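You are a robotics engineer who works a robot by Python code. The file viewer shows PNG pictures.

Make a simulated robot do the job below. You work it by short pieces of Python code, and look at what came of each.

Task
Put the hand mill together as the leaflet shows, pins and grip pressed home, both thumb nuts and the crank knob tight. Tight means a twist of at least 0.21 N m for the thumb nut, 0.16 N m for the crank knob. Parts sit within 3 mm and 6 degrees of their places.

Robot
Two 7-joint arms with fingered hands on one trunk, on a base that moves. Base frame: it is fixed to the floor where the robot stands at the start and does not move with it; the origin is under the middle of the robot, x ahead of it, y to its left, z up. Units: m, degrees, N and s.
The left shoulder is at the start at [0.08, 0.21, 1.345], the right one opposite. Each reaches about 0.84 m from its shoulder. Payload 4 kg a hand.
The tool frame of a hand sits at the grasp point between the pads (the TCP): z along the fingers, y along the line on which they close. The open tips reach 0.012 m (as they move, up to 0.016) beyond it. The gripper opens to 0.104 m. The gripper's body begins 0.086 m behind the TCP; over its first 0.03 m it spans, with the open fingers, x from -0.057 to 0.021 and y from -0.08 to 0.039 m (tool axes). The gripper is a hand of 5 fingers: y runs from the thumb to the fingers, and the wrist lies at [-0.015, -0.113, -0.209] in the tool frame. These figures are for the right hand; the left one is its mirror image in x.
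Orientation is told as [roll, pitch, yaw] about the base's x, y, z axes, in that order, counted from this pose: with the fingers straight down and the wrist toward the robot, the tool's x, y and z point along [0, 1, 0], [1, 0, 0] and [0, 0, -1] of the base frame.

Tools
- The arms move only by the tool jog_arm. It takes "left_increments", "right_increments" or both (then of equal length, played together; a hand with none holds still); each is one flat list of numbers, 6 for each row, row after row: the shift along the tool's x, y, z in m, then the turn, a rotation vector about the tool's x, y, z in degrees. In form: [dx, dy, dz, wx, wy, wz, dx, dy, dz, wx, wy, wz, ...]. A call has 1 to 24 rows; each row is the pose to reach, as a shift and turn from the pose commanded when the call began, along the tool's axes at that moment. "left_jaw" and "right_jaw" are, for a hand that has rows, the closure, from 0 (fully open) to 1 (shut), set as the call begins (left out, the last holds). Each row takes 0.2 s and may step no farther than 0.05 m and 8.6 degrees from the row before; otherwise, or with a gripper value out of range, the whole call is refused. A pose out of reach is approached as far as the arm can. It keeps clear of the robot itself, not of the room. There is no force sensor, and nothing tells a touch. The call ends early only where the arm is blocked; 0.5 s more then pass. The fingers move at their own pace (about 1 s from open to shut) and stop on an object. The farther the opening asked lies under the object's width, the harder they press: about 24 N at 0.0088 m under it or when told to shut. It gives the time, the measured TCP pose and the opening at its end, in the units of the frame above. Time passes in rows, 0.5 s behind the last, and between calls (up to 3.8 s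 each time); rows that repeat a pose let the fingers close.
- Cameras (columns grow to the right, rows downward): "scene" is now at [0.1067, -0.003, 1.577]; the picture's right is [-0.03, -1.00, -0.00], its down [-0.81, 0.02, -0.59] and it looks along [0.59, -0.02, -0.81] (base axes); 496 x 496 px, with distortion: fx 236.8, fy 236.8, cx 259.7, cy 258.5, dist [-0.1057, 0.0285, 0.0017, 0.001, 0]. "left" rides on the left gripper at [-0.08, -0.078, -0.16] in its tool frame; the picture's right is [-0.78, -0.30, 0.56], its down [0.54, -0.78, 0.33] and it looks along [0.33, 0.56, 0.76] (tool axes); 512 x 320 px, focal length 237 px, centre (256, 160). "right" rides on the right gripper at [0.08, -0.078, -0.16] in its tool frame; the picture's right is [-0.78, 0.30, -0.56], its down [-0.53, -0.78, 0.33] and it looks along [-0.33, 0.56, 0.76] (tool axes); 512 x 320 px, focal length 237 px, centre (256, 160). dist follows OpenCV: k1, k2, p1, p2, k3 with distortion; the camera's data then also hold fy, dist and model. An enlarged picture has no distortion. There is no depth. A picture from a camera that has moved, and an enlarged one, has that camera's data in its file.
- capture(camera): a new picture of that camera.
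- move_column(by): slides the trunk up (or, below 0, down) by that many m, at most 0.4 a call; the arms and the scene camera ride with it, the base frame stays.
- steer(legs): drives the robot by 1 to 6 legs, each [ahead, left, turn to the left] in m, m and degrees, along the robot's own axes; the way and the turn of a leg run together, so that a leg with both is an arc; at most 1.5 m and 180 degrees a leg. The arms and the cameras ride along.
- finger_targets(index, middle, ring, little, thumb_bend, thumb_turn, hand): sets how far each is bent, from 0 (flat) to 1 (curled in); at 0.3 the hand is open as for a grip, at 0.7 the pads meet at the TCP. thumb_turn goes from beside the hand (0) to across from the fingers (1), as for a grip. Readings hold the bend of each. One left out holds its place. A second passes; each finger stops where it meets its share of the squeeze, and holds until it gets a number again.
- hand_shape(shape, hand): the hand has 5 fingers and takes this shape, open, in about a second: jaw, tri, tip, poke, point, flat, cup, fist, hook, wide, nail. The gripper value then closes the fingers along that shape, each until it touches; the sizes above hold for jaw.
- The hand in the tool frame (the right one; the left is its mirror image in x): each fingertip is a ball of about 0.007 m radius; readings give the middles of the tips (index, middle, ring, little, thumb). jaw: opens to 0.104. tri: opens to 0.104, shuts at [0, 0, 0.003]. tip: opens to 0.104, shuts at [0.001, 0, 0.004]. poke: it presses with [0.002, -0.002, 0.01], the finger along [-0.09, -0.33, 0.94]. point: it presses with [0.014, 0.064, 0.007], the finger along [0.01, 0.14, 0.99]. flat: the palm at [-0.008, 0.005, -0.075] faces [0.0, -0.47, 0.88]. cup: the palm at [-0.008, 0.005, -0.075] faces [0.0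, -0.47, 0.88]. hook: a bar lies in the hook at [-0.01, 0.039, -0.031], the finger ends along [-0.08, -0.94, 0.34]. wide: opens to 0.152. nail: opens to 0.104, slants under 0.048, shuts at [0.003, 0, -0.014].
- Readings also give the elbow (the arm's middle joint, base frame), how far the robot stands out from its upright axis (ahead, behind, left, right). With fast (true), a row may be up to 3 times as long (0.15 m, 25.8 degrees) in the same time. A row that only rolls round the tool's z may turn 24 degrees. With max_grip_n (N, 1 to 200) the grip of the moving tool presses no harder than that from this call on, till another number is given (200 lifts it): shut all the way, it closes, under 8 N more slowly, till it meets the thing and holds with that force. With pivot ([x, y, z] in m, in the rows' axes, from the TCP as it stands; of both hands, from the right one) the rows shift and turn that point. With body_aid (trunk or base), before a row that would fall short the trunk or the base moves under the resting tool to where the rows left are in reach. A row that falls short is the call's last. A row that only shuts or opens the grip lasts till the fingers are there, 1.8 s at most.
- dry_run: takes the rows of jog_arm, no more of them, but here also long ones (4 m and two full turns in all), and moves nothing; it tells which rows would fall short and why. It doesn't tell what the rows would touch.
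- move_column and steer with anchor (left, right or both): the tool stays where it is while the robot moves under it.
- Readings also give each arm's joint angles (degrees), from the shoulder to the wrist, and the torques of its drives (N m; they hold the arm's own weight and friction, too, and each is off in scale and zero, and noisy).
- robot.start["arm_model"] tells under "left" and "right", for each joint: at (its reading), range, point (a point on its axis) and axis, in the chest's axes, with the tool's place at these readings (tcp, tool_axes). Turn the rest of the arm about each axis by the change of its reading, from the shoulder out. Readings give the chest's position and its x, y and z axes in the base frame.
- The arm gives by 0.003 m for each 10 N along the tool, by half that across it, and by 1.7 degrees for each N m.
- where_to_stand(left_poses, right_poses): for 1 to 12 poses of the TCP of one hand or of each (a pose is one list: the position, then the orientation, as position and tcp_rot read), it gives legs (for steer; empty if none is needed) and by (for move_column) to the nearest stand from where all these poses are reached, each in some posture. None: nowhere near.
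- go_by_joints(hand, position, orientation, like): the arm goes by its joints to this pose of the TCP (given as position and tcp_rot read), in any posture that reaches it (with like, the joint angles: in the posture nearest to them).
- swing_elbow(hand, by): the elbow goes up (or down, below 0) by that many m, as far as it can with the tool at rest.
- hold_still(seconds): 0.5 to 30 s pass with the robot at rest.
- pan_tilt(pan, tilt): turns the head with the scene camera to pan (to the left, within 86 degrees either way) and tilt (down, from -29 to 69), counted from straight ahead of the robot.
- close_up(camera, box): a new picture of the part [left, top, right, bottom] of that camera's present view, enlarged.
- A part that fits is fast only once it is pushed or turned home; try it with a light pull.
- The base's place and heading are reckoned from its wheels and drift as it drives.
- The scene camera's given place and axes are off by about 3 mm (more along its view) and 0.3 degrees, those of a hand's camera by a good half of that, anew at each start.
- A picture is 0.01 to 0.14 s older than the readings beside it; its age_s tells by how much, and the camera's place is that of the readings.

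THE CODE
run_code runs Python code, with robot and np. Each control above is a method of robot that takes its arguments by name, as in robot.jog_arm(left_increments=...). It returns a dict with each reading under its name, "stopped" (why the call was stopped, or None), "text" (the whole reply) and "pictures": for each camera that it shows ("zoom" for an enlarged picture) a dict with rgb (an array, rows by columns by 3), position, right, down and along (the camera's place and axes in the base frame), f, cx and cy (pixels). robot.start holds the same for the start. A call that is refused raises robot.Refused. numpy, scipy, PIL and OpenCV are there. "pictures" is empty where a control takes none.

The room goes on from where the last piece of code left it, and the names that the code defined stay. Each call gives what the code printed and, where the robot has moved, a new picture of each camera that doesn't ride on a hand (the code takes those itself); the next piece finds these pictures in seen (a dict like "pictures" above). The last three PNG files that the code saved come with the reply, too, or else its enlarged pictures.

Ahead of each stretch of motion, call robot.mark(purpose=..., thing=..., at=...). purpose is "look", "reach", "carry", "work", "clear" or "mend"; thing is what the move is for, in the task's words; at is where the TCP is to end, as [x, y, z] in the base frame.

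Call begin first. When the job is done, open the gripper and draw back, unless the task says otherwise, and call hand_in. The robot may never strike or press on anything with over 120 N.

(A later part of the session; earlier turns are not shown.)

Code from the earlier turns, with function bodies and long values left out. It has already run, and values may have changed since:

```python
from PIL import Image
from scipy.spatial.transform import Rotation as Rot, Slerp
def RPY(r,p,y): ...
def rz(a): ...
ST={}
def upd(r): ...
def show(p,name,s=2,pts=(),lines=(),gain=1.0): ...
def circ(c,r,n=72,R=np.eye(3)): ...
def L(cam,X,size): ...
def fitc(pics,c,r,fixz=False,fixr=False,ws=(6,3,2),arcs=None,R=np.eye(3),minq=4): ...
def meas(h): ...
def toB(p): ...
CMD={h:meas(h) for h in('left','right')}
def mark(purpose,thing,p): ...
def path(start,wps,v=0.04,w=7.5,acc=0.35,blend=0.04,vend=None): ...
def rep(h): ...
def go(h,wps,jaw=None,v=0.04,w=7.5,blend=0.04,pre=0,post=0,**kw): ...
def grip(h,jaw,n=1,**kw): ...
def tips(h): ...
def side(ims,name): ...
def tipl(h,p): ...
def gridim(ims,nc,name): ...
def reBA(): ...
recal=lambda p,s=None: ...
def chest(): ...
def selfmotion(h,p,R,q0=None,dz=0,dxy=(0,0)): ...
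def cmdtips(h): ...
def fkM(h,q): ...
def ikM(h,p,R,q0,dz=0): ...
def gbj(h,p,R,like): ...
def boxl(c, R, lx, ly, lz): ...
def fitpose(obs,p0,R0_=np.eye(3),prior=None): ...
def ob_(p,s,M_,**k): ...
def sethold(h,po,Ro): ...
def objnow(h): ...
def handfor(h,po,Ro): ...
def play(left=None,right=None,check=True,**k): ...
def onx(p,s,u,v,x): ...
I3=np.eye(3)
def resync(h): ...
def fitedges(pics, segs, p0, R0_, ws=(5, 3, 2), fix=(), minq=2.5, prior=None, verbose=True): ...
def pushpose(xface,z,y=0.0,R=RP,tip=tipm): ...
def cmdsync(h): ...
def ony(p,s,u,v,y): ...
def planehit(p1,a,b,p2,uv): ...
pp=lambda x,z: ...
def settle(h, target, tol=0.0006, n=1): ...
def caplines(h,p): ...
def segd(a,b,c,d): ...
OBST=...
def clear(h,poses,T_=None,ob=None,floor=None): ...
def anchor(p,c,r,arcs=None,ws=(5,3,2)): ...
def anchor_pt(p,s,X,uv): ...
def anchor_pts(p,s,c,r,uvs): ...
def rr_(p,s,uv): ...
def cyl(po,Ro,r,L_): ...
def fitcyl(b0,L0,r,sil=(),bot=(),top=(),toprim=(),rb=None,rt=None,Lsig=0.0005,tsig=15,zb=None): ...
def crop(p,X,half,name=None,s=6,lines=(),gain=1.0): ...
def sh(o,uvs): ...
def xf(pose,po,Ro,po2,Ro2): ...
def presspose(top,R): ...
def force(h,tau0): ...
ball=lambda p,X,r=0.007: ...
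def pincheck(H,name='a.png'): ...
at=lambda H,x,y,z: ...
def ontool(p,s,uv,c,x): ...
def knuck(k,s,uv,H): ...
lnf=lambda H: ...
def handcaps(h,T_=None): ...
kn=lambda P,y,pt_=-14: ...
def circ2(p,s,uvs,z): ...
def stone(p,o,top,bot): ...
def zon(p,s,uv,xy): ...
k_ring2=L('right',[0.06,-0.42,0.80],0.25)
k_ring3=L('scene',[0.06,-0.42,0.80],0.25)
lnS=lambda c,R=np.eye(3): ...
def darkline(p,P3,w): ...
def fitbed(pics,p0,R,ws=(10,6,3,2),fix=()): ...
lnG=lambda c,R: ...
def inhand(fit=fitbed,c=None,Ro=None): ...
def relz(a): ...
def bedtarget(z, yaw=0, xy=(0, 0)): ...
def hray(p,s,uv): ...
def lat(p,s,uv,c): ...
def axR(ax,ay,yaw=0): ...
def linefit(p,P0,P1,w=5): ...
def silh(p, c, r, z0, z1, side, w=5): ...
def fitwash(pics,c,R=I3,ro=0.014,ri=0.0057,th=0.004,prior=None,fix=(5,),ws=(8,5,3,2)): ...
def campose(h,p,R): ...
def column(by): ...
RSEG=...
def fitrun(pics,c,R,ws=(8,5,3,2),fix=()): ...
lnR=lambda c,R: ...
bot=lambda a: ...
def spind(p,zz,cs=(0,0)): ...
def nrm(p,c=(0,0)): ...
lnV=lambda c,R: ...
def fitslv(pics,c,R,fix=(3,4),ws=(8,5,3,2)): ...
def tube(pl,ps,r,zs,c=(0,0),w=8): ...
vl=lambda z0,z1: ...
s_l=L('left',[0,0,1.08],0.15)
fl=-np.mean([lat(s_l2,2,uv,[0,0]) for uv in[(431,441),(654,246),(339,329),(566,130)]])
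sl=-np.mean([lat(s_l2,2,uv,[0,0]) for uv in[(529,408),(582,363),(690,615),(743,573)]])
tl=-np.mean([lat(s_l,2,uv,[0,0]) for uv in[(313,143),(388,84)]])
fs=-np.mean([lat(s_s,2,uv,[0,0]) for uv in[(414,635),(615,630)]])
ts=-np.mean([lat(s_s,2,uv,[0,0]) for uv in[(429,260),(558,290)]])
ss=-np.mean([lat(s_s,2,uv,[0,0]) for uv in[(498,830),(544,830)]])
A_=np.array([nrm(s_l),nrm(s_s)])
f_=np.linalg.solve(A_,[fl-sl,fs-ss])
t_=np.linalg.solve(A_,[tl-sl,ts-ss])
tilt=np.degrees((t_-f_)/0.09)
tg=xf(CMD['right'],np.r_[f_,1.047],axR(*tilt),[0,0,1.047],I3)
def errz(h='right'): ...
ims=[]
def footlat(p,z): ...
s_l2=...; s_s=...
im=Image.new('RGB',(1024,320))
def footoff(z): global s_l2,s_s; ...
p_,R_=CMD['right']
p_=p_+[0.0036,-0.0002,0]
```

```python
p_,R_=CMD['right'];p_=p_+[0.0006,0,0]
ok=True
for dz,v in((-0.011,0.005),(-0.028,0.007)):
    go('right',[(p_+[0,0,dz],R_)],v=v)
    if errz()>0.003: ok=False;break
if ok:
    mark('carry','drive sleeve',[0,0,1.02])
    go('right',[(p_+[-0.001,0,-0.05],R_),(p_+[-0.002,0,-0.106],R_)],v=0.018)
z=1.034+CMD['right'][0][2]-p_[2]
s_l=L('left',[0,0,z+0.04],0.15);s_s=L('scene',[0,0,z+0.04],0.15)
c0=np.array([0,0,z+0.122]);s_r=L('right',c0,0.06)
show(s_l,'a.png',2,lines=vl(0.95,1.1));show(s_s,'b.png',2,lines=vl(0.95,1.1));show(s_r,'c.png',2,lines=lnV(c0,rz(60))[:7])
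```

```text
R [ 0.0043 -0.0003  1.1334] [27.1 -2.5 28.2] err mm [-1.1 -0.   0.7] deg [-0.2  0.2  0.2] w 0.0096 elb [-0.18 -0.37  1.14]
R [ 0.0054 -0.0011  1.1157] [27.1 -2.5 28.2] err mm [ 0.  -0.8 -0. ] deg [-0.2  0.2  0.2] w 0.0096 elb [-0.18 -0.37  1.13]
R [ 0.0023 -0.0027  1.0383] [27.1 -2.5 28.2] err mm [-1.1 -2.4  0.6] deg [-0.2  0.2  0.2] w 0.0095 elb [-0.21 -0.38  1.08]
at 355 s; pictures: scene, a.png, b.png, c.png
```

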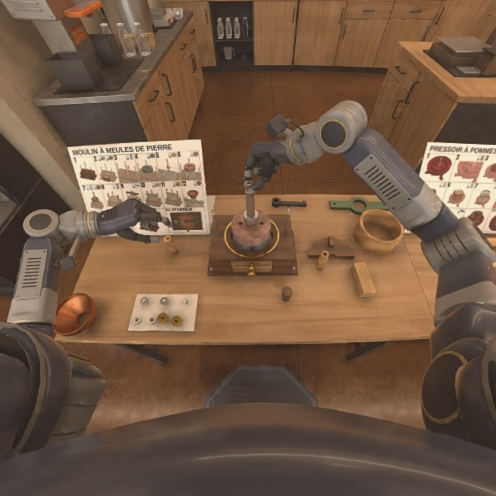

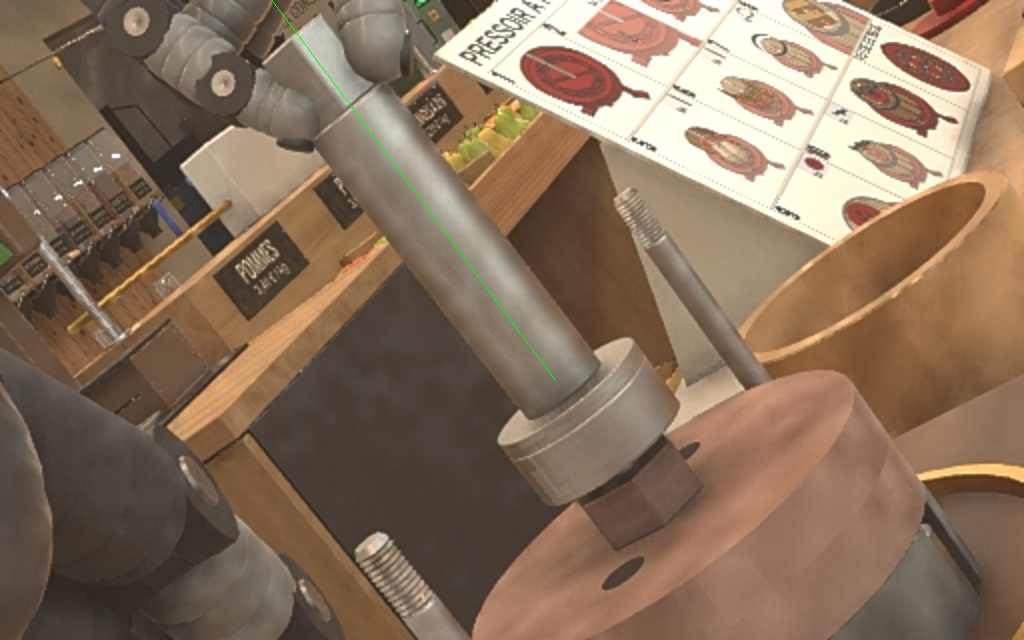

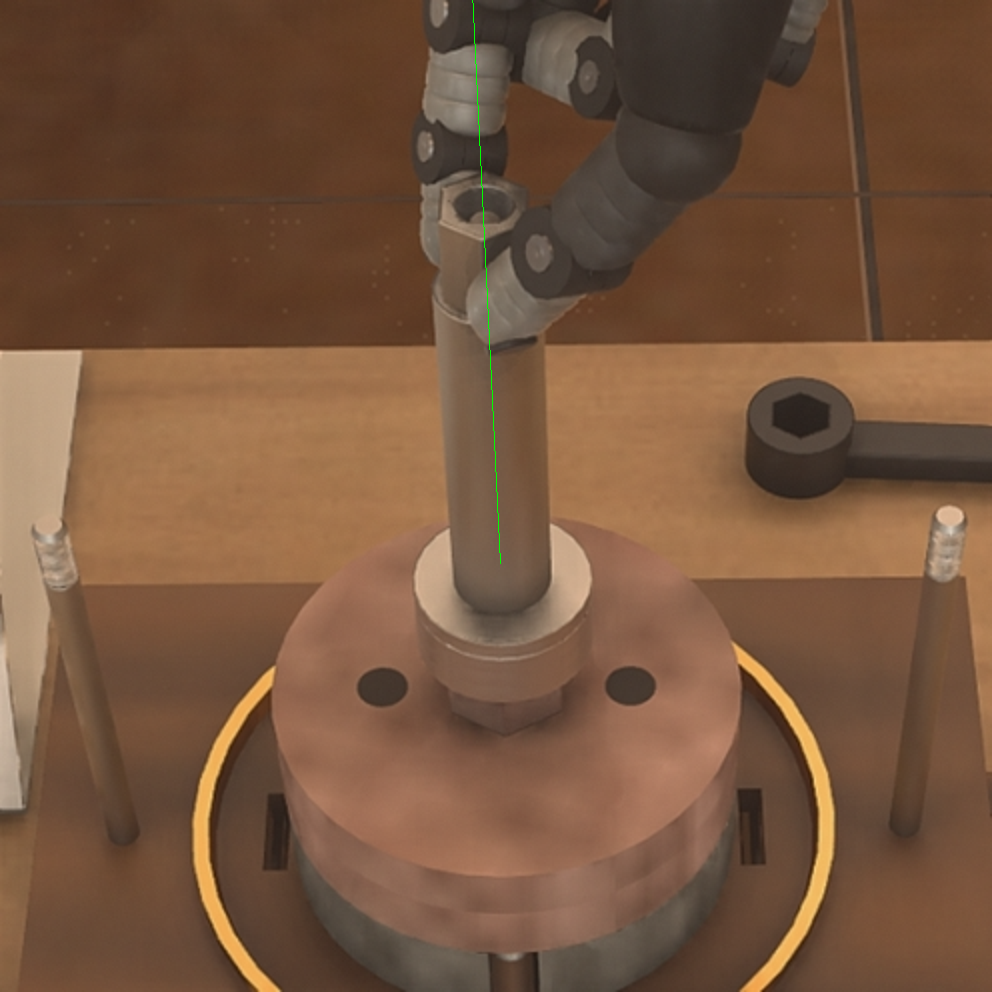

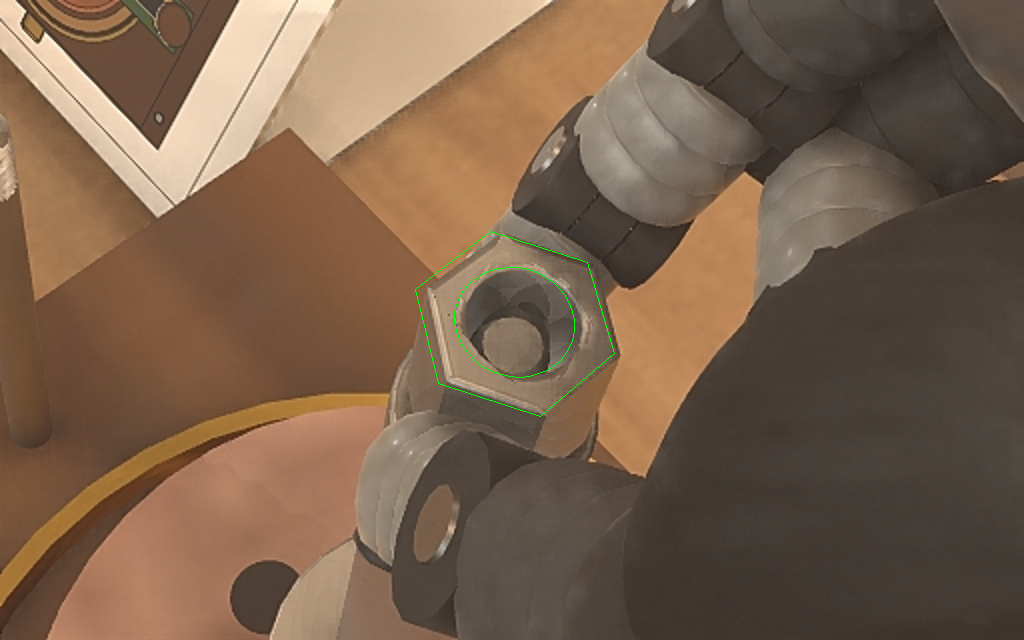

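```python
a1=fitslv([s_r],c0+[0,-0.001,0],rz(60),fix=(2,3,4))
yw=Rot.from_matrix(a1[1]).as_euler('zyx',degrees=True)[0]
tg=xf(CMD['right'],np.array([0,0,1.05]),rz(yw),[0,0,1.05],rz(59.7))
go('right',[(tg[0]+[0,0,-0.001],tg[1]),(tg[0]+[0,0,-0.010],tg[1])],v=0.005,w=1,blend=0)
if errz()<0.003: go('right',[(tg[0]+[0,0,-0.0185],tg[1])],v=0.005)
s_l=L('left',[0,0,0.93],0.07);s_s=L('scene',[0,0,0.97],0.15)
show(s_l,'a.png',2);show(s_s,'b.png',2)
```

```text
sleeve [ 0.0006 -0.0005  1.05  ] yaw 58.2
R [0.0035 0.0001 1.0331] [27.2 -2.8 29.4] err mm [0.1 0.3 5.4] deg [ 0.  -0.  -0.1] w 0.0095 elb [-0.21 -0.38  1.07]
at 357 s; pictures: scene, a.png, b.png
```

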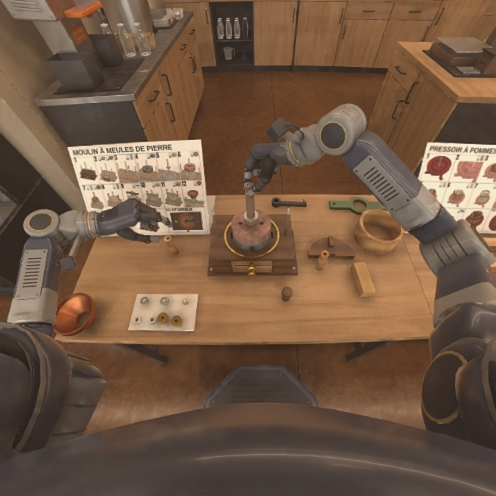

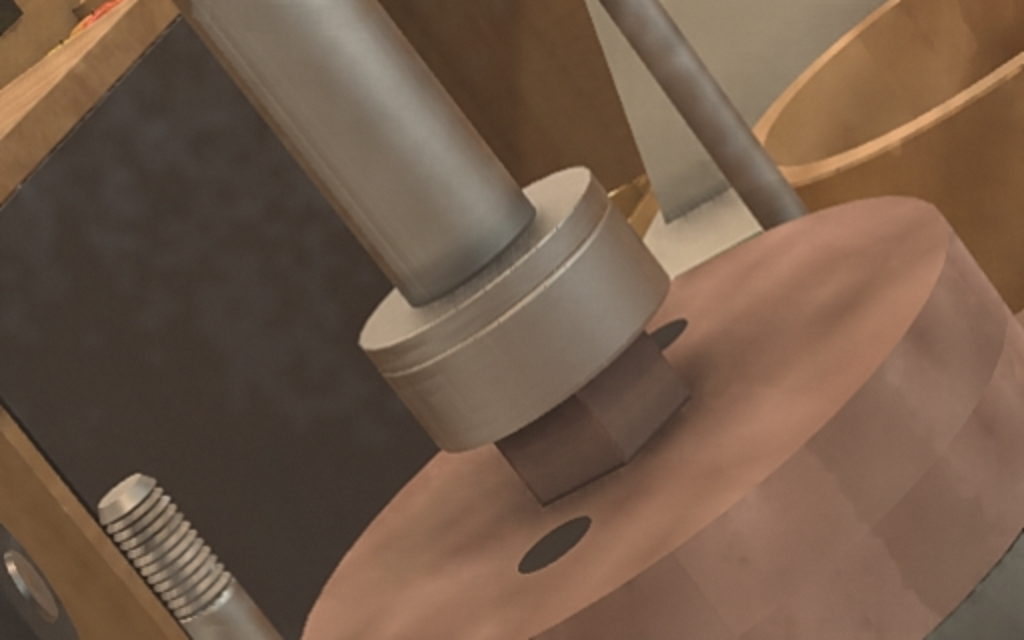

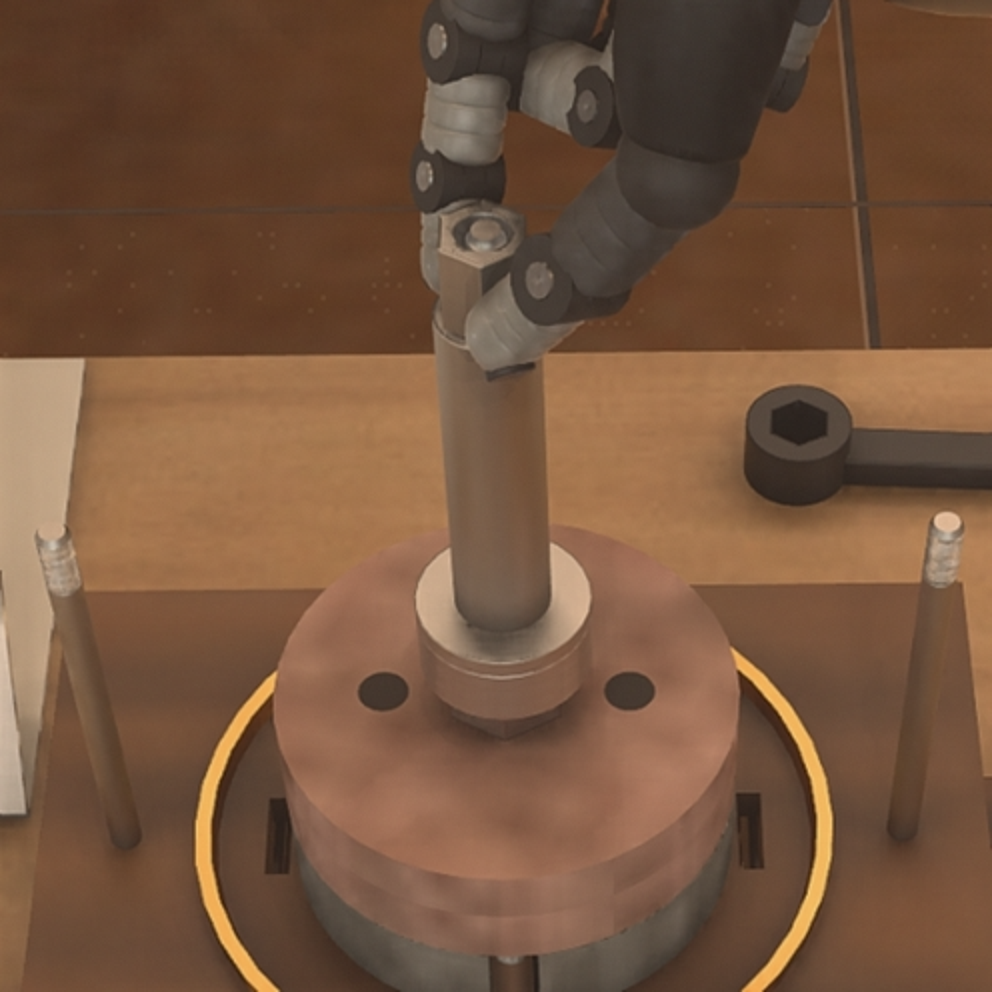

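```python
s_l=L('left',[0,0,0.925],0.04);s_s=L('scene',[0,0,0.925],0.06)
hexl=lambda yw,z:[np.array([rz(yw+60*k)@[0.0147,0,0]+[0,0,z] for k in range(7)])]
show(s_l,'a.png',2,lines=hexl(0,0.9095)+[circ([0,0,0.9235],0.020)],gain=1.3);crop(s_s,[0,0,0.925],70,'b.png',7,lines=hexl(0,0.9095)+[circ([0,0,0.9235],0.020),circ([0,0,0.9425],0.020)],gain=1.4)
s_r=L('right',[0,0,1.045],0.06);a1=fitslv([s_r],[0,0,1.0455],rz(60),fix=(2,3,4));show(s_r,'c.png',2,lines=lnV(*a1)[:7])
ks=L('scene',[0,0,0.9],0.17);RS_=RSEG;RSEG=RS_[-3:];a2=fitrun([ks],[0,0,0.9235],rz(89.5),fix=(2,3,4));RSEG=RS_
```

```text
crop origin 1253 1262 scale 7
sleeve [-0.0006  0.0013  1.0455] yaw 58.9
runner [-0.0009  0.0001  0.9235] yaw 89.4 axis [0. 0.]
at 357 s; pictures: a.png, b.png, c.png
```

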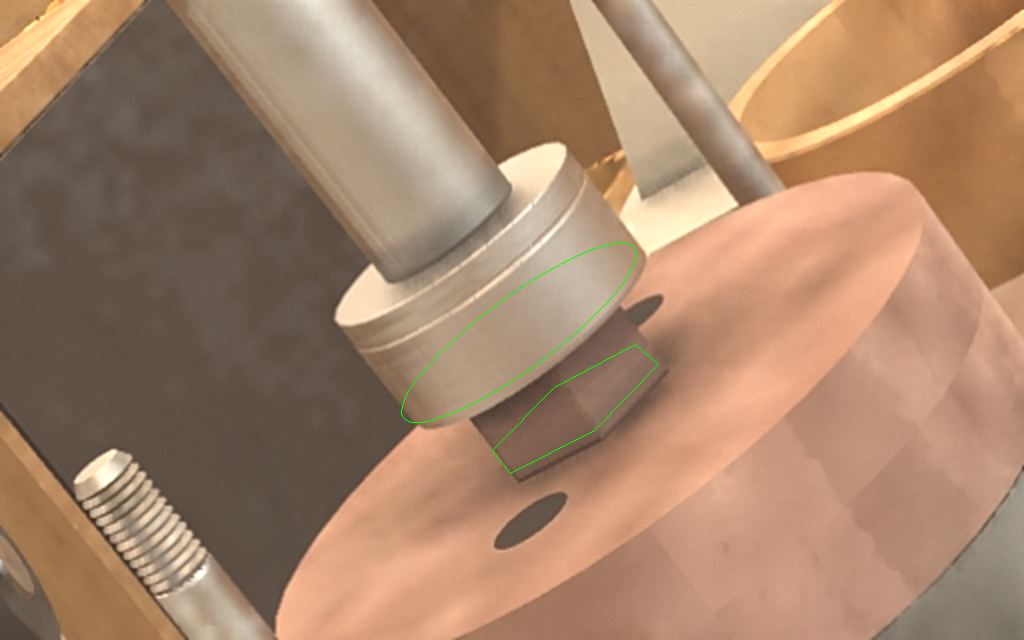

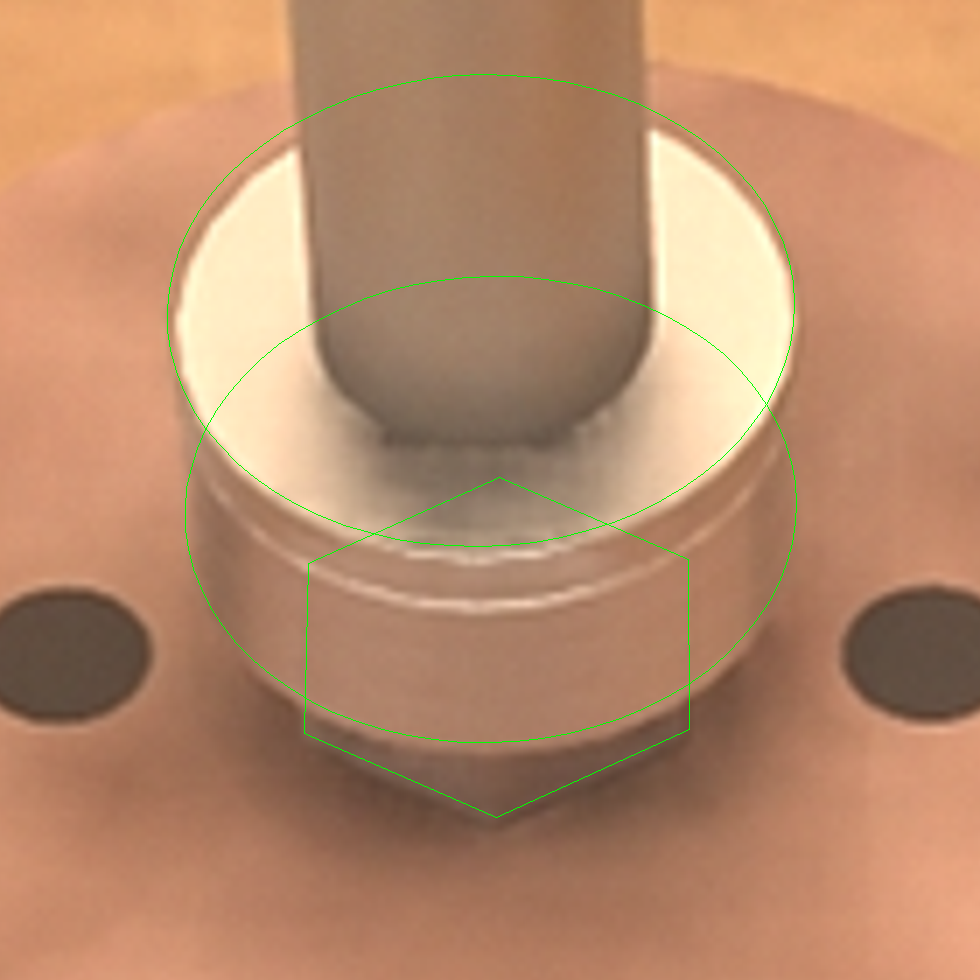

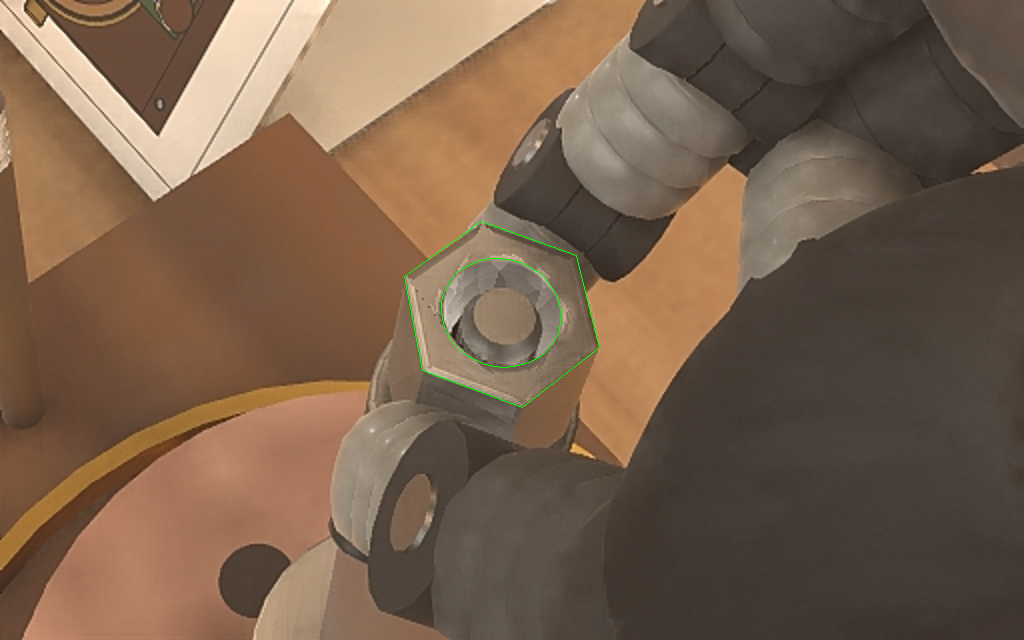

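```python
p_,R_=CMD['right'];pc=p_+[0,0,0.0025]
mark('work','drive sleeve',p_-[0,0,0.008])
def wob(p,R,ax,ay,yw): return (p,Rot.from_rotvec(np.radians([ax,ay,0])).as_matrix()@rz(yw)@R)
ps=[wob(pc+[0,0,0.002],R_,1,0,0.5),wob(pc+[0,0,0.001],R_,2,0,1),wob(pc,R_,2,0.8,2.5),wob(pc,R_,1.5,1.5,1),wob(pc,R_,1.5,0,-1),wob(pc,R_,1.5,-1.2,-2),wob(pc,R_,1,-0.5,0.5),wob(pc-[0,0,0.002],R_,0.5,0,0.5)]
play(right=ps)
print(errz())
s_l=L('left',[0,0,0.925],0.04);show(s_l,'a.png',2,lines=hexl(0,0.9095)+[circ([0,0,0.9235],0.020)],gain=1.3)
```

```text
R [ 0.0017 -0.0015  1.0294] [27.6 -2.6 29.9] err mm [-1.7 -1.3  1.2] deg [-0.2  0.4 -0.1] w 0.0094 elb [-0.21 -0.38  1.07]
0.001190685802612279
at 359 s; pictures: scene, a.png
```

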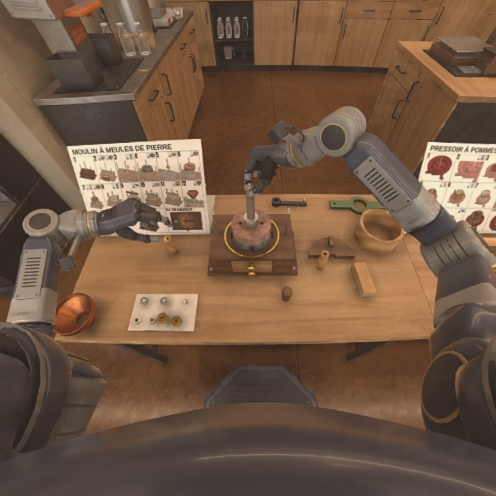

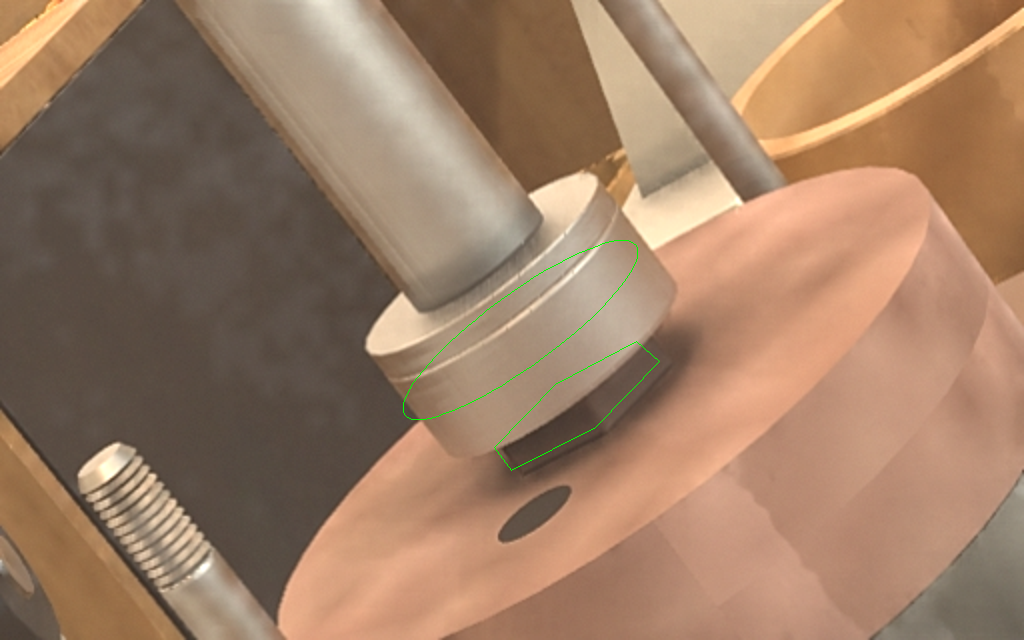

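```python
p_,R_=CMD['right']
go('right',[(p_+[0,0,-0.0105],R_)],v=0.006)
s_l=L('left',[0,0,0.925],0.04);show(s_l,'a.png',2,lines=hexl(0,0.9095)+[circ([0,0,0.9095],0.020)],gain=1.3)
r_l=L('left',[0.06,-0.42,0.80],0.2)
show(k_ring2,'b.png',2,lines=[circ([0.06,-0.42,0.83],0.074)]);show(k_ring3,'c.png',2,lines=[circ([0.06,-0.42,0.83],0.074)])
```

```text
R [0.0031 0.0007 1.0214] [27.7 -2.9 30. ] err mm [-0.3  0.9  3.7] deg [0.  0.2 0. ] w 0.0094 elb [-0.21 -0.38  1.06]
at 360 s; pictures: scene, a.png, b.png, c.png
```

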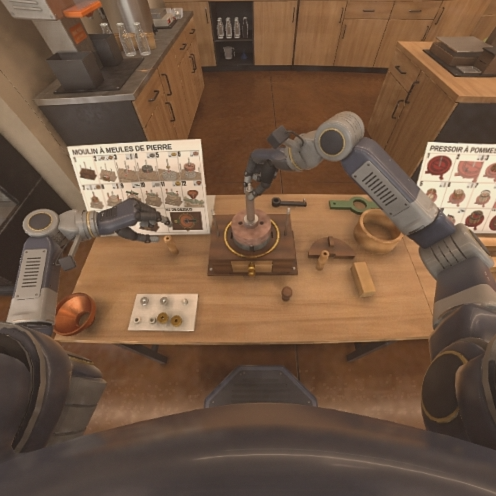

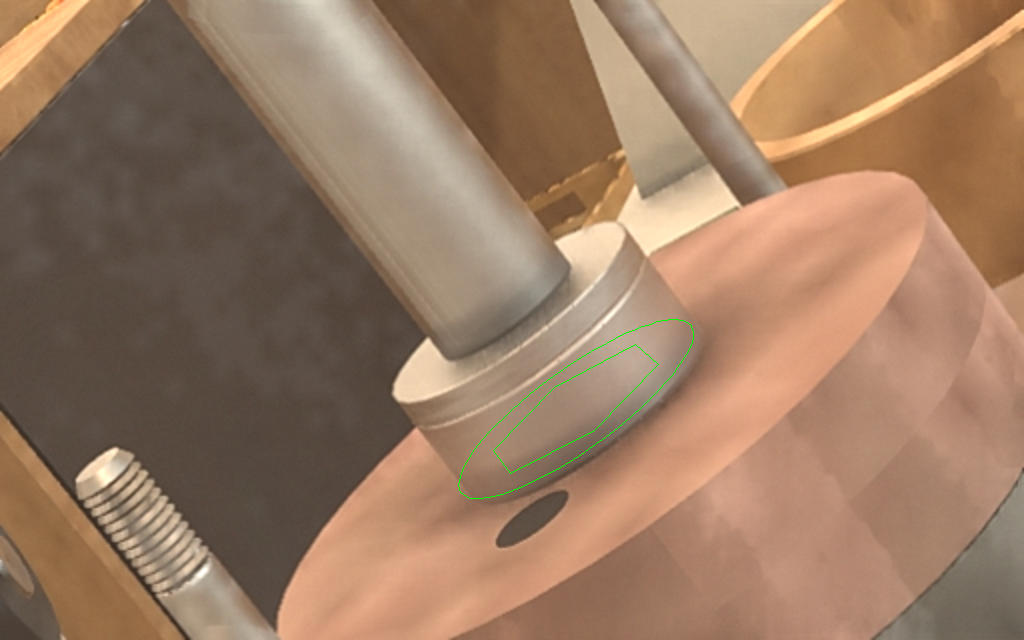

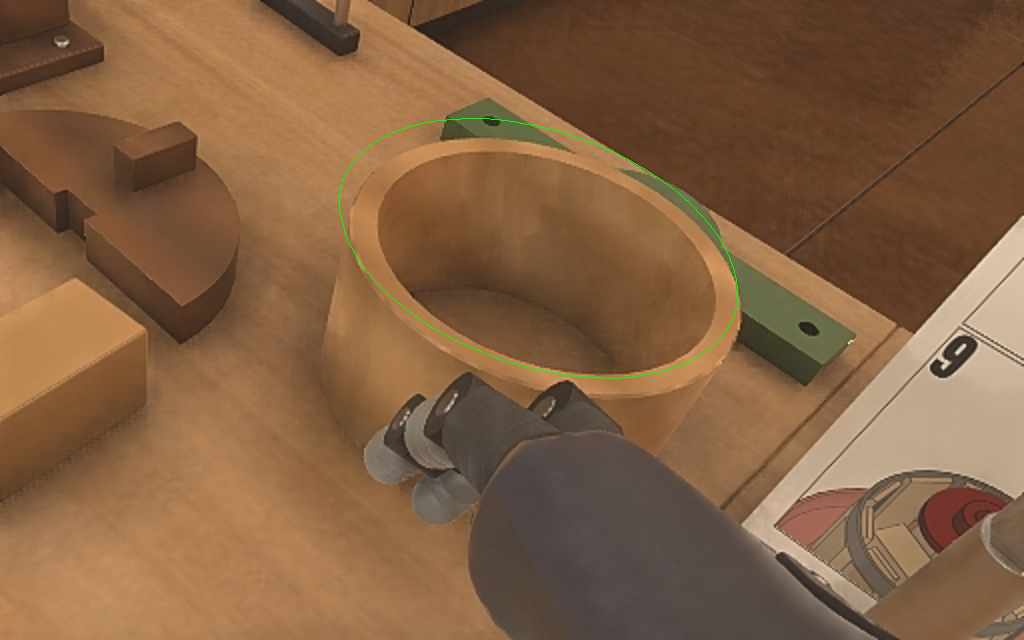

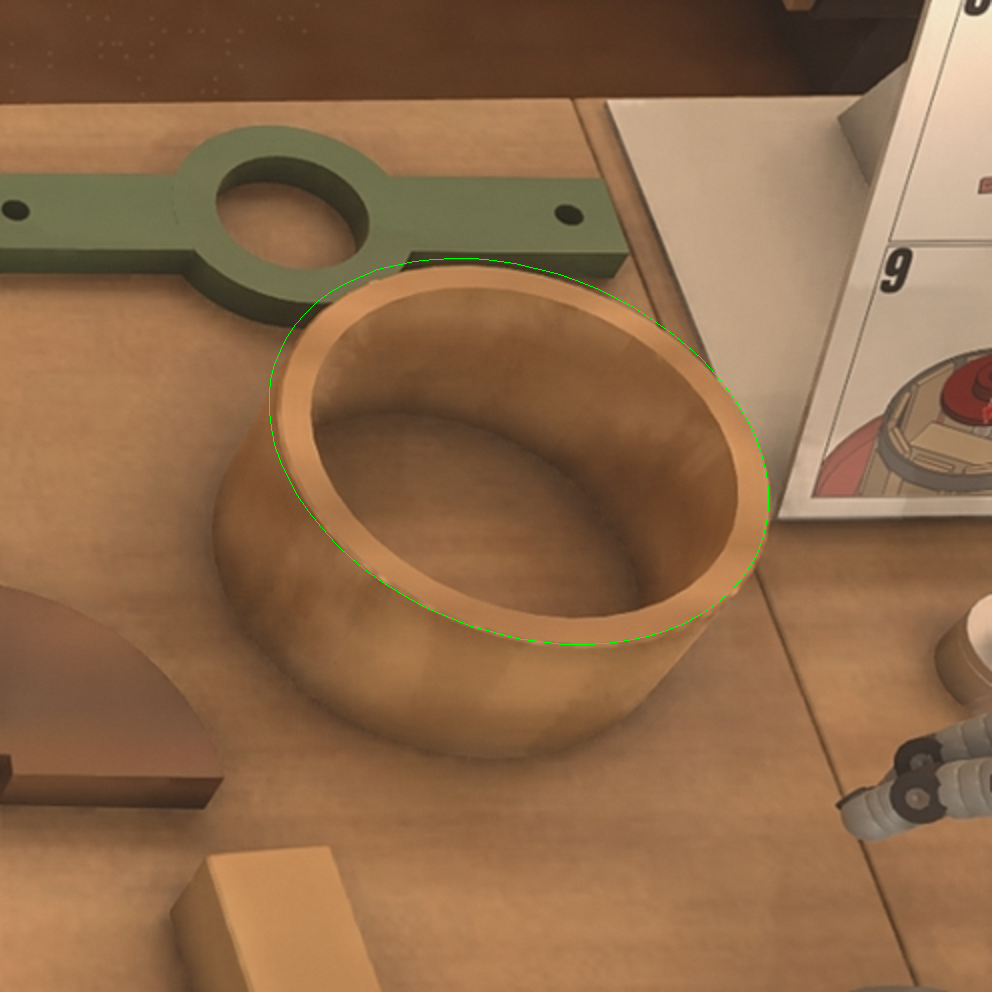

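```python
c_i=fitc([k_ring2,k_ring3],[0.063,-0.424,0.821],0.0635,ws=(8,5,3,2));print(c_i)
c_o=fitc([k_ring2,k_ring3],c_i[0][:3],0.073,ws=(4,3,2));print(c_o)
c_b=fitc([k_ring3],[*c_i[0][:2],0.76],0.073,fixr=True,ws=(4,3,2),arcs=[[(90,200)]]);print(c_b)
RG=c_o[0]
lnC=lambda c,R=I3:[circ(c,RG[3],90,R),circ(c,c_i[0][3],90,R),circ(c-R[:,2]*(RG[2]-0.7605),RG[3],90,R)]
show(r_l,'a.png',2,lines=lnC(RG[:3]));show(k_ring2,'b.png',2,lines=lnC(RG[:3]));show(k_ring3,'c.png',2,lines=lnC(RG[:3]))
gi=fitc([ks],[0,0,0.8598],0.0748,fixz=True,ws=(2,2),arcs=[[(100,260)]]);go_=fitc([ks],[0,0,0.8598],0.079,fixz=True,ws=(2,2),arcs=[[(40,100),(260,320)]]);print(gi,go_)
```

```text
(array([ 0.0627, -0.4249,  0.8244,  0.0638]), 0.26, 242)
(array([ 0.0625, -0.4247,  0.8238,  0.0736]), 0.3, 238)
(array([ 0.0997, -0.4548,  0.6938,  0.073 ]), 0.75, 27)
(array([-0.0007, -0.0002,  0.8598,  0.0757]), 0.1, 53) (array([-0.0006, -0.0002,  0.8598,  0.0796]), 0.16, 36)
at 360 s; pictures: a.png, b.png, c.png
```

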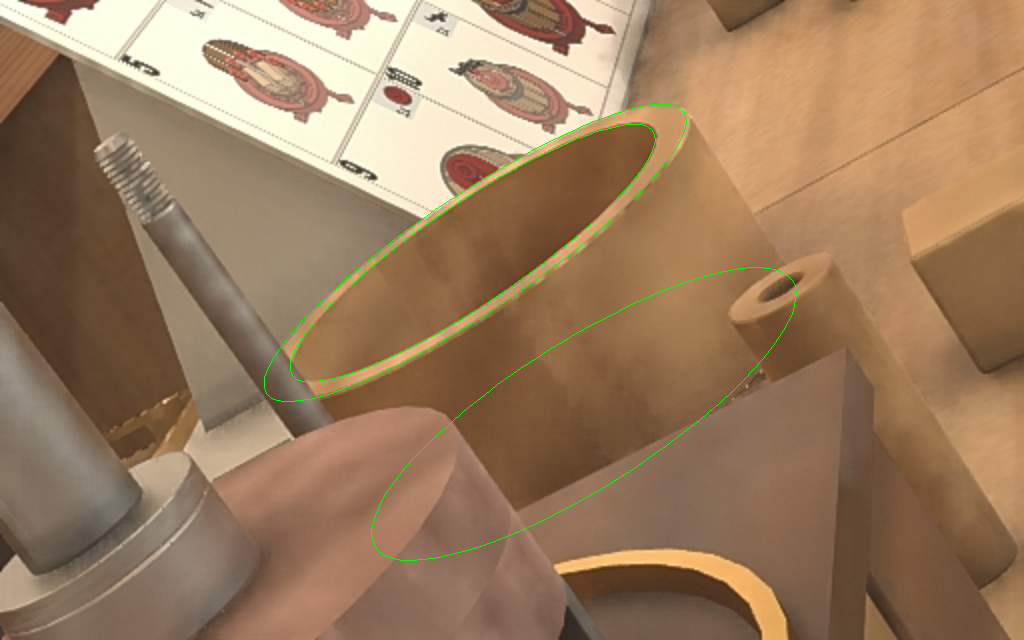

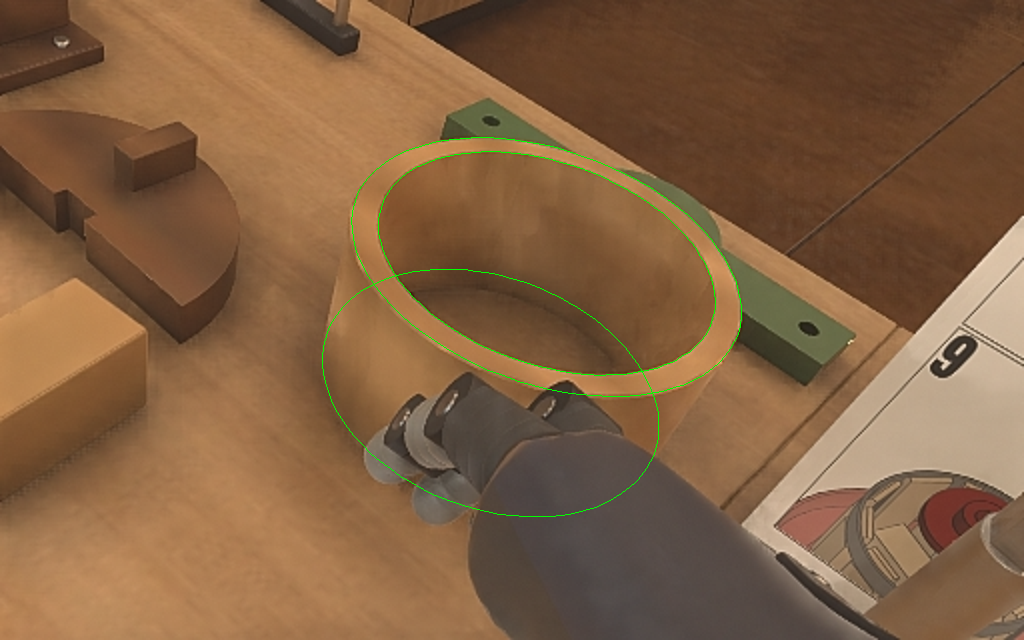

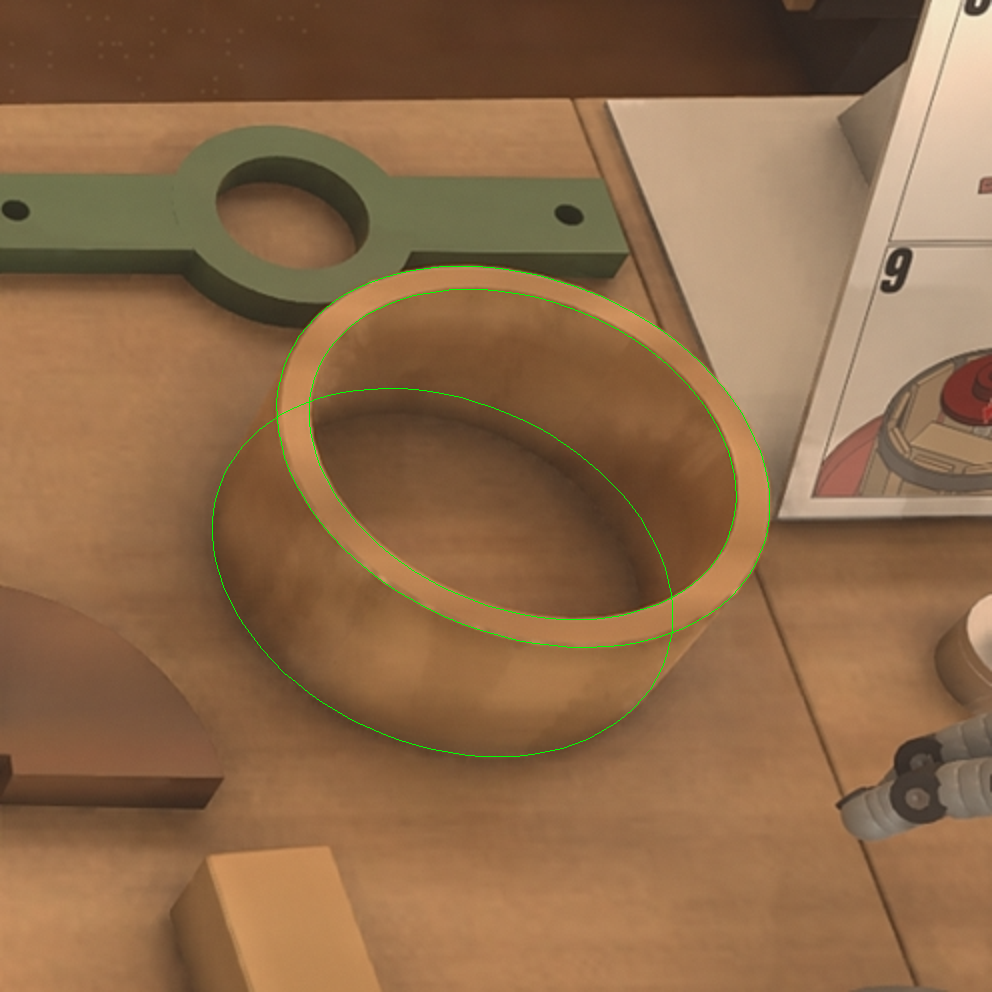

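```python
OBST['sleeve']=([0,0,0.91],[0,0,1.02],0.011)
p_,R_=CMD['right']
RC=rz(0)@RPY(0,-14,0);PIN3=np.array([0,-0.0005,0.0035])
wallC=np.array([RG[0]-0.0687,RG[1],RG[2]-0.0105]);pC=wallC-RC@PIN3
mark('clear','drive sleeve',p_+[0.015,-0.03,0.03])
go('right',[(p_+[0,0,0.003],R_)],v=0.003,jaw=0.6,max_grip_n=200,post=1)
wp=[(p_+[0.016,-0.03,0.02],R_),(np.array([0.0,-0.18,1.01]),rz(18)@RPY(15,-6,0)),(pC+[0,0.03,0.10],RC),(pC+[0,0,0.05],RC)]
print(clear('right',path(CMD['right'],wp,0.04,7.5,blend=0.03)))
mark('reach','ring',pC)
go('right',wp,blend=0.03)
upd(robot.hand_shape(shape='tri',hand='right'))
r_r=L('right',RG[:3],0.19);r_s=L('scene',RG[:3],0.2)
print(fitc([r_r],RG[:3],0.0638,fixz=True),fitc([r_s],RG[:3],0.0638,fixz=True),ST['right_fingertips'])
show(r_r,'a.png',2,lines=lnC(RG[:3]),pts=tips('right'));ks=L('scene',[0,0,0.97],0.17);show(ks,'b.png',2,lines=lnV(np.array([0,0,1.0315]),rz(60)))
```

```text
R [0.0023 0.     1.0226] [27.6 -2.8 29.9] err mm [-1.1  0.2  1.9] deg [-0.1  0.2 -0.1] w 0.0426 elb [-0.21 -0.38  1.07]
{'spindle': (0.0153, 'thumb', 0), 'studL': (0.1053, 'f0', 0), 'studR': (0.0522, 'thumb', 3), 'sleeve': (0.0094, 'thumb', 0)}
R [-0.0081 -0.4244  0.8655] [  0.1 -13.7   0.2] err mm [-1.6  0.4 -1.3] deg [0.1 0.3 0.3] w 0.0427 elb [-0.46 -0.45  0.98]
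(array([ 0.064 , -0.4253,  0.8238,  0.0642]), 0.23, 107) (array([ 0.0633, -0.4254,  0.8238,  0.0638]), 0.24, 120) [[0.0086, 0.0592, 0.0029], [-0.0084, 0.0526, 0.0048], [-0.0243, -0.0069, -0.0561], [-0.037, -0.0082, -0.0625], [0.0005, -0.0585, 0.0004]]
at 370 s; pictures: scene, a.png, b.png
```

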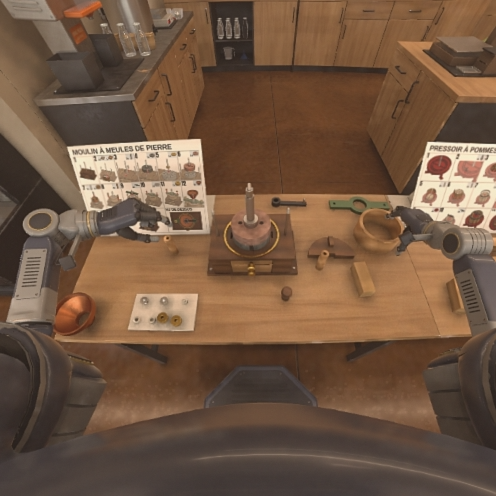

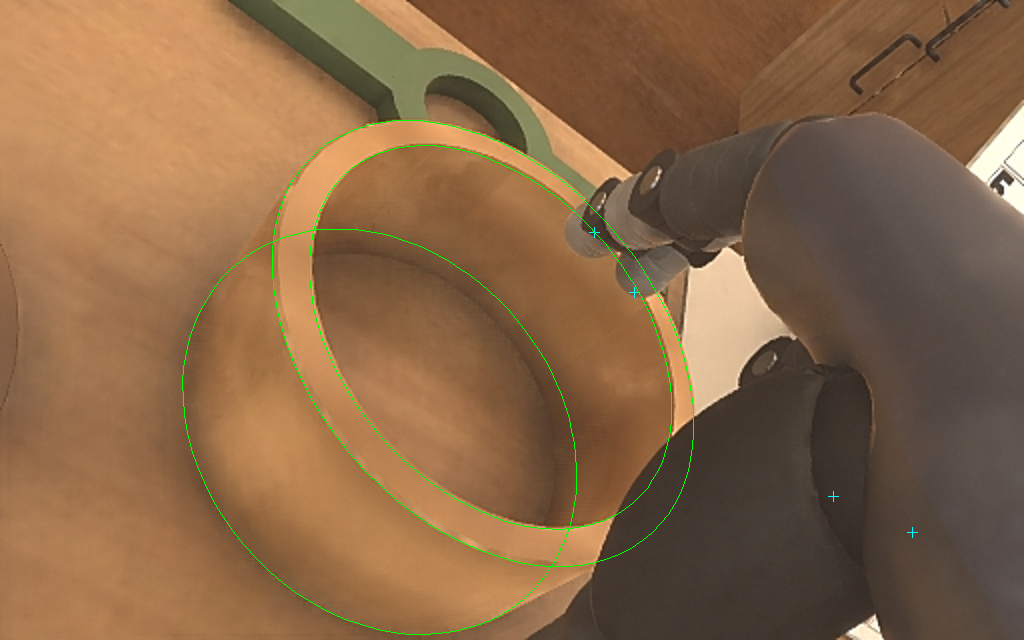

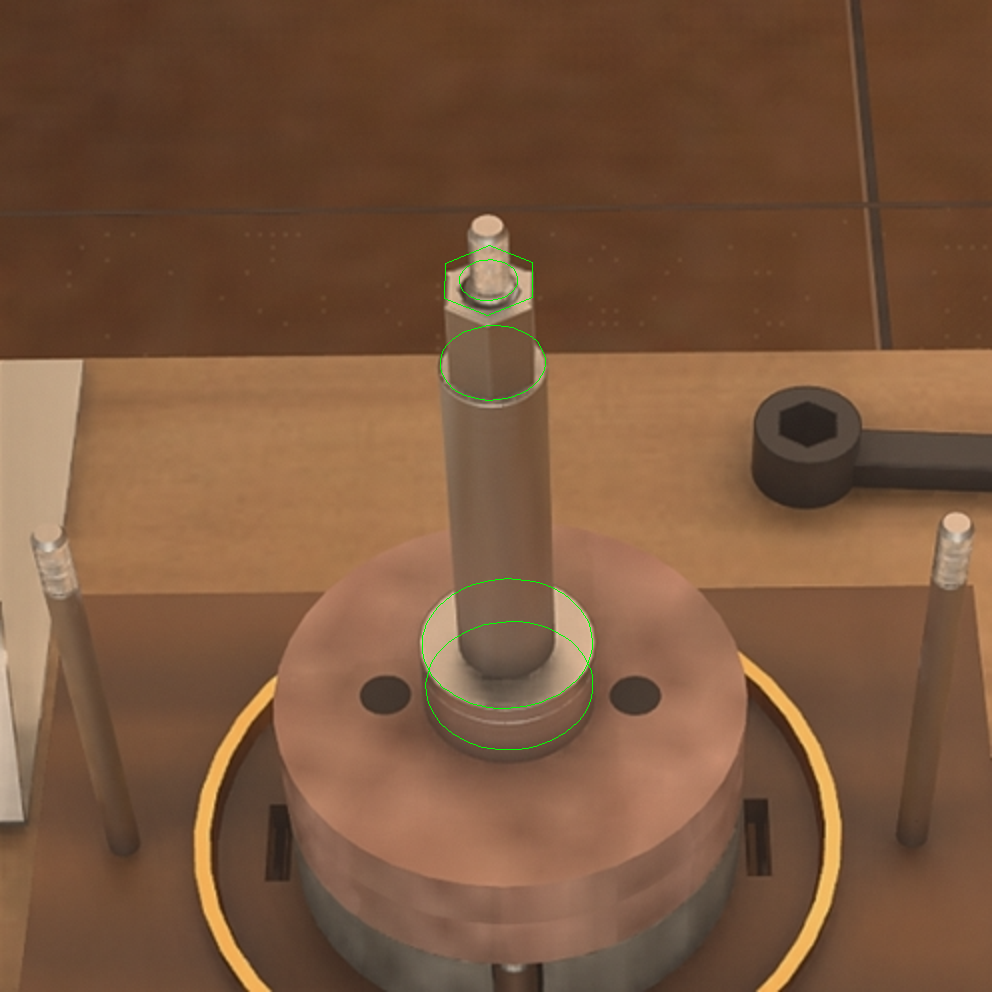

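```python
cC=np.array([0.0645,-0.4254,0.8238]);pC=cC+[-0.0687,0,-0.0092]-RC@PIN3
go('right',[(pC,RC)],v=0.014,jaw=0.72)
grip('right',1.0,n=2)
print(ST['right_fingertips'],ST['right_width'])
mark('carry','ring',[-0.06,-0.035,0.915])
go('right',[(pC+[0,0,0.035],RC)],v=0.012)
print(ST['right_fingertips'],ST['right_width'])
CSEG=[circ([0,0,0],0.0736,120),circ([0,0,0],0.0638,120)]
def fitring(pics,c,R,ws=(12,8,5,3,2),fix=(5,)):
    c,R=fitedges(pics,[CSEG]*len(pics),c,R,ws=ws,fix=fix,minq=3,verbose=False)
    print('ring',np.round(c,4),'axis',np.round(np.degrees(R[:2,2]),1));return c,R
c0=cC+[0,0,0.035]
r_r=L('right',c0,0.19);r_s=L('scene',c0,0.2);r_l=L('left',c0-[0,0,0.02],0.2)
show(r_r,'a.png',2,lines=lnC(c0),pts=tips('right'));show(r_s,'b.png',2,lines=lnC(c0));show(r_l,'c.png',2,lines=lnC(c0))
```

```text
R [-0.0051 -0.4265  0.8193] [  0.2 -13.7   0.1] err mm [-0.6 -1.1  1.2] deg [0.2 0.3 0.2] w 0.0302 elb [-0.47 -0.44  0.96]
R [-0.0051 -0.4269  0.8189] [  0.2 -13.6   0.1] err mm [-0.6 -1.5  0.8] deg [0.2 0.4 0.2] w 0.0062 elb [-0.47 -0.44  0.96]
[[0.0094, 0.0088, 0.0027], [-0.0073, 0.0099, 0.0031], [-0.0245, -0.0082, -0.0622], [-0.0357, -0.007, -0.0673], [0.0013, -0.0093, 0.0018]] 0.0062
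R [-0.0048 -0.4248  0.8526] [  0.1 -13.7   0. ] err mm [-0.3  0.6 -0.5] deg [0.1 0.3 0.1] w 0.0054 elb [-0.46 -0.45  0.97]
[[0.0096, 0.0098, 0.0033], [-0.0051, 0.0107, 0.0024], [-0.0251, -0.0056, -0.0662], [-0.0373, -0.0059, -0.0713], [0.0017, -0.0098, 0.0025]] 0.0054
at 378 s; pictures: scene, a.png, b.png, c.png
```

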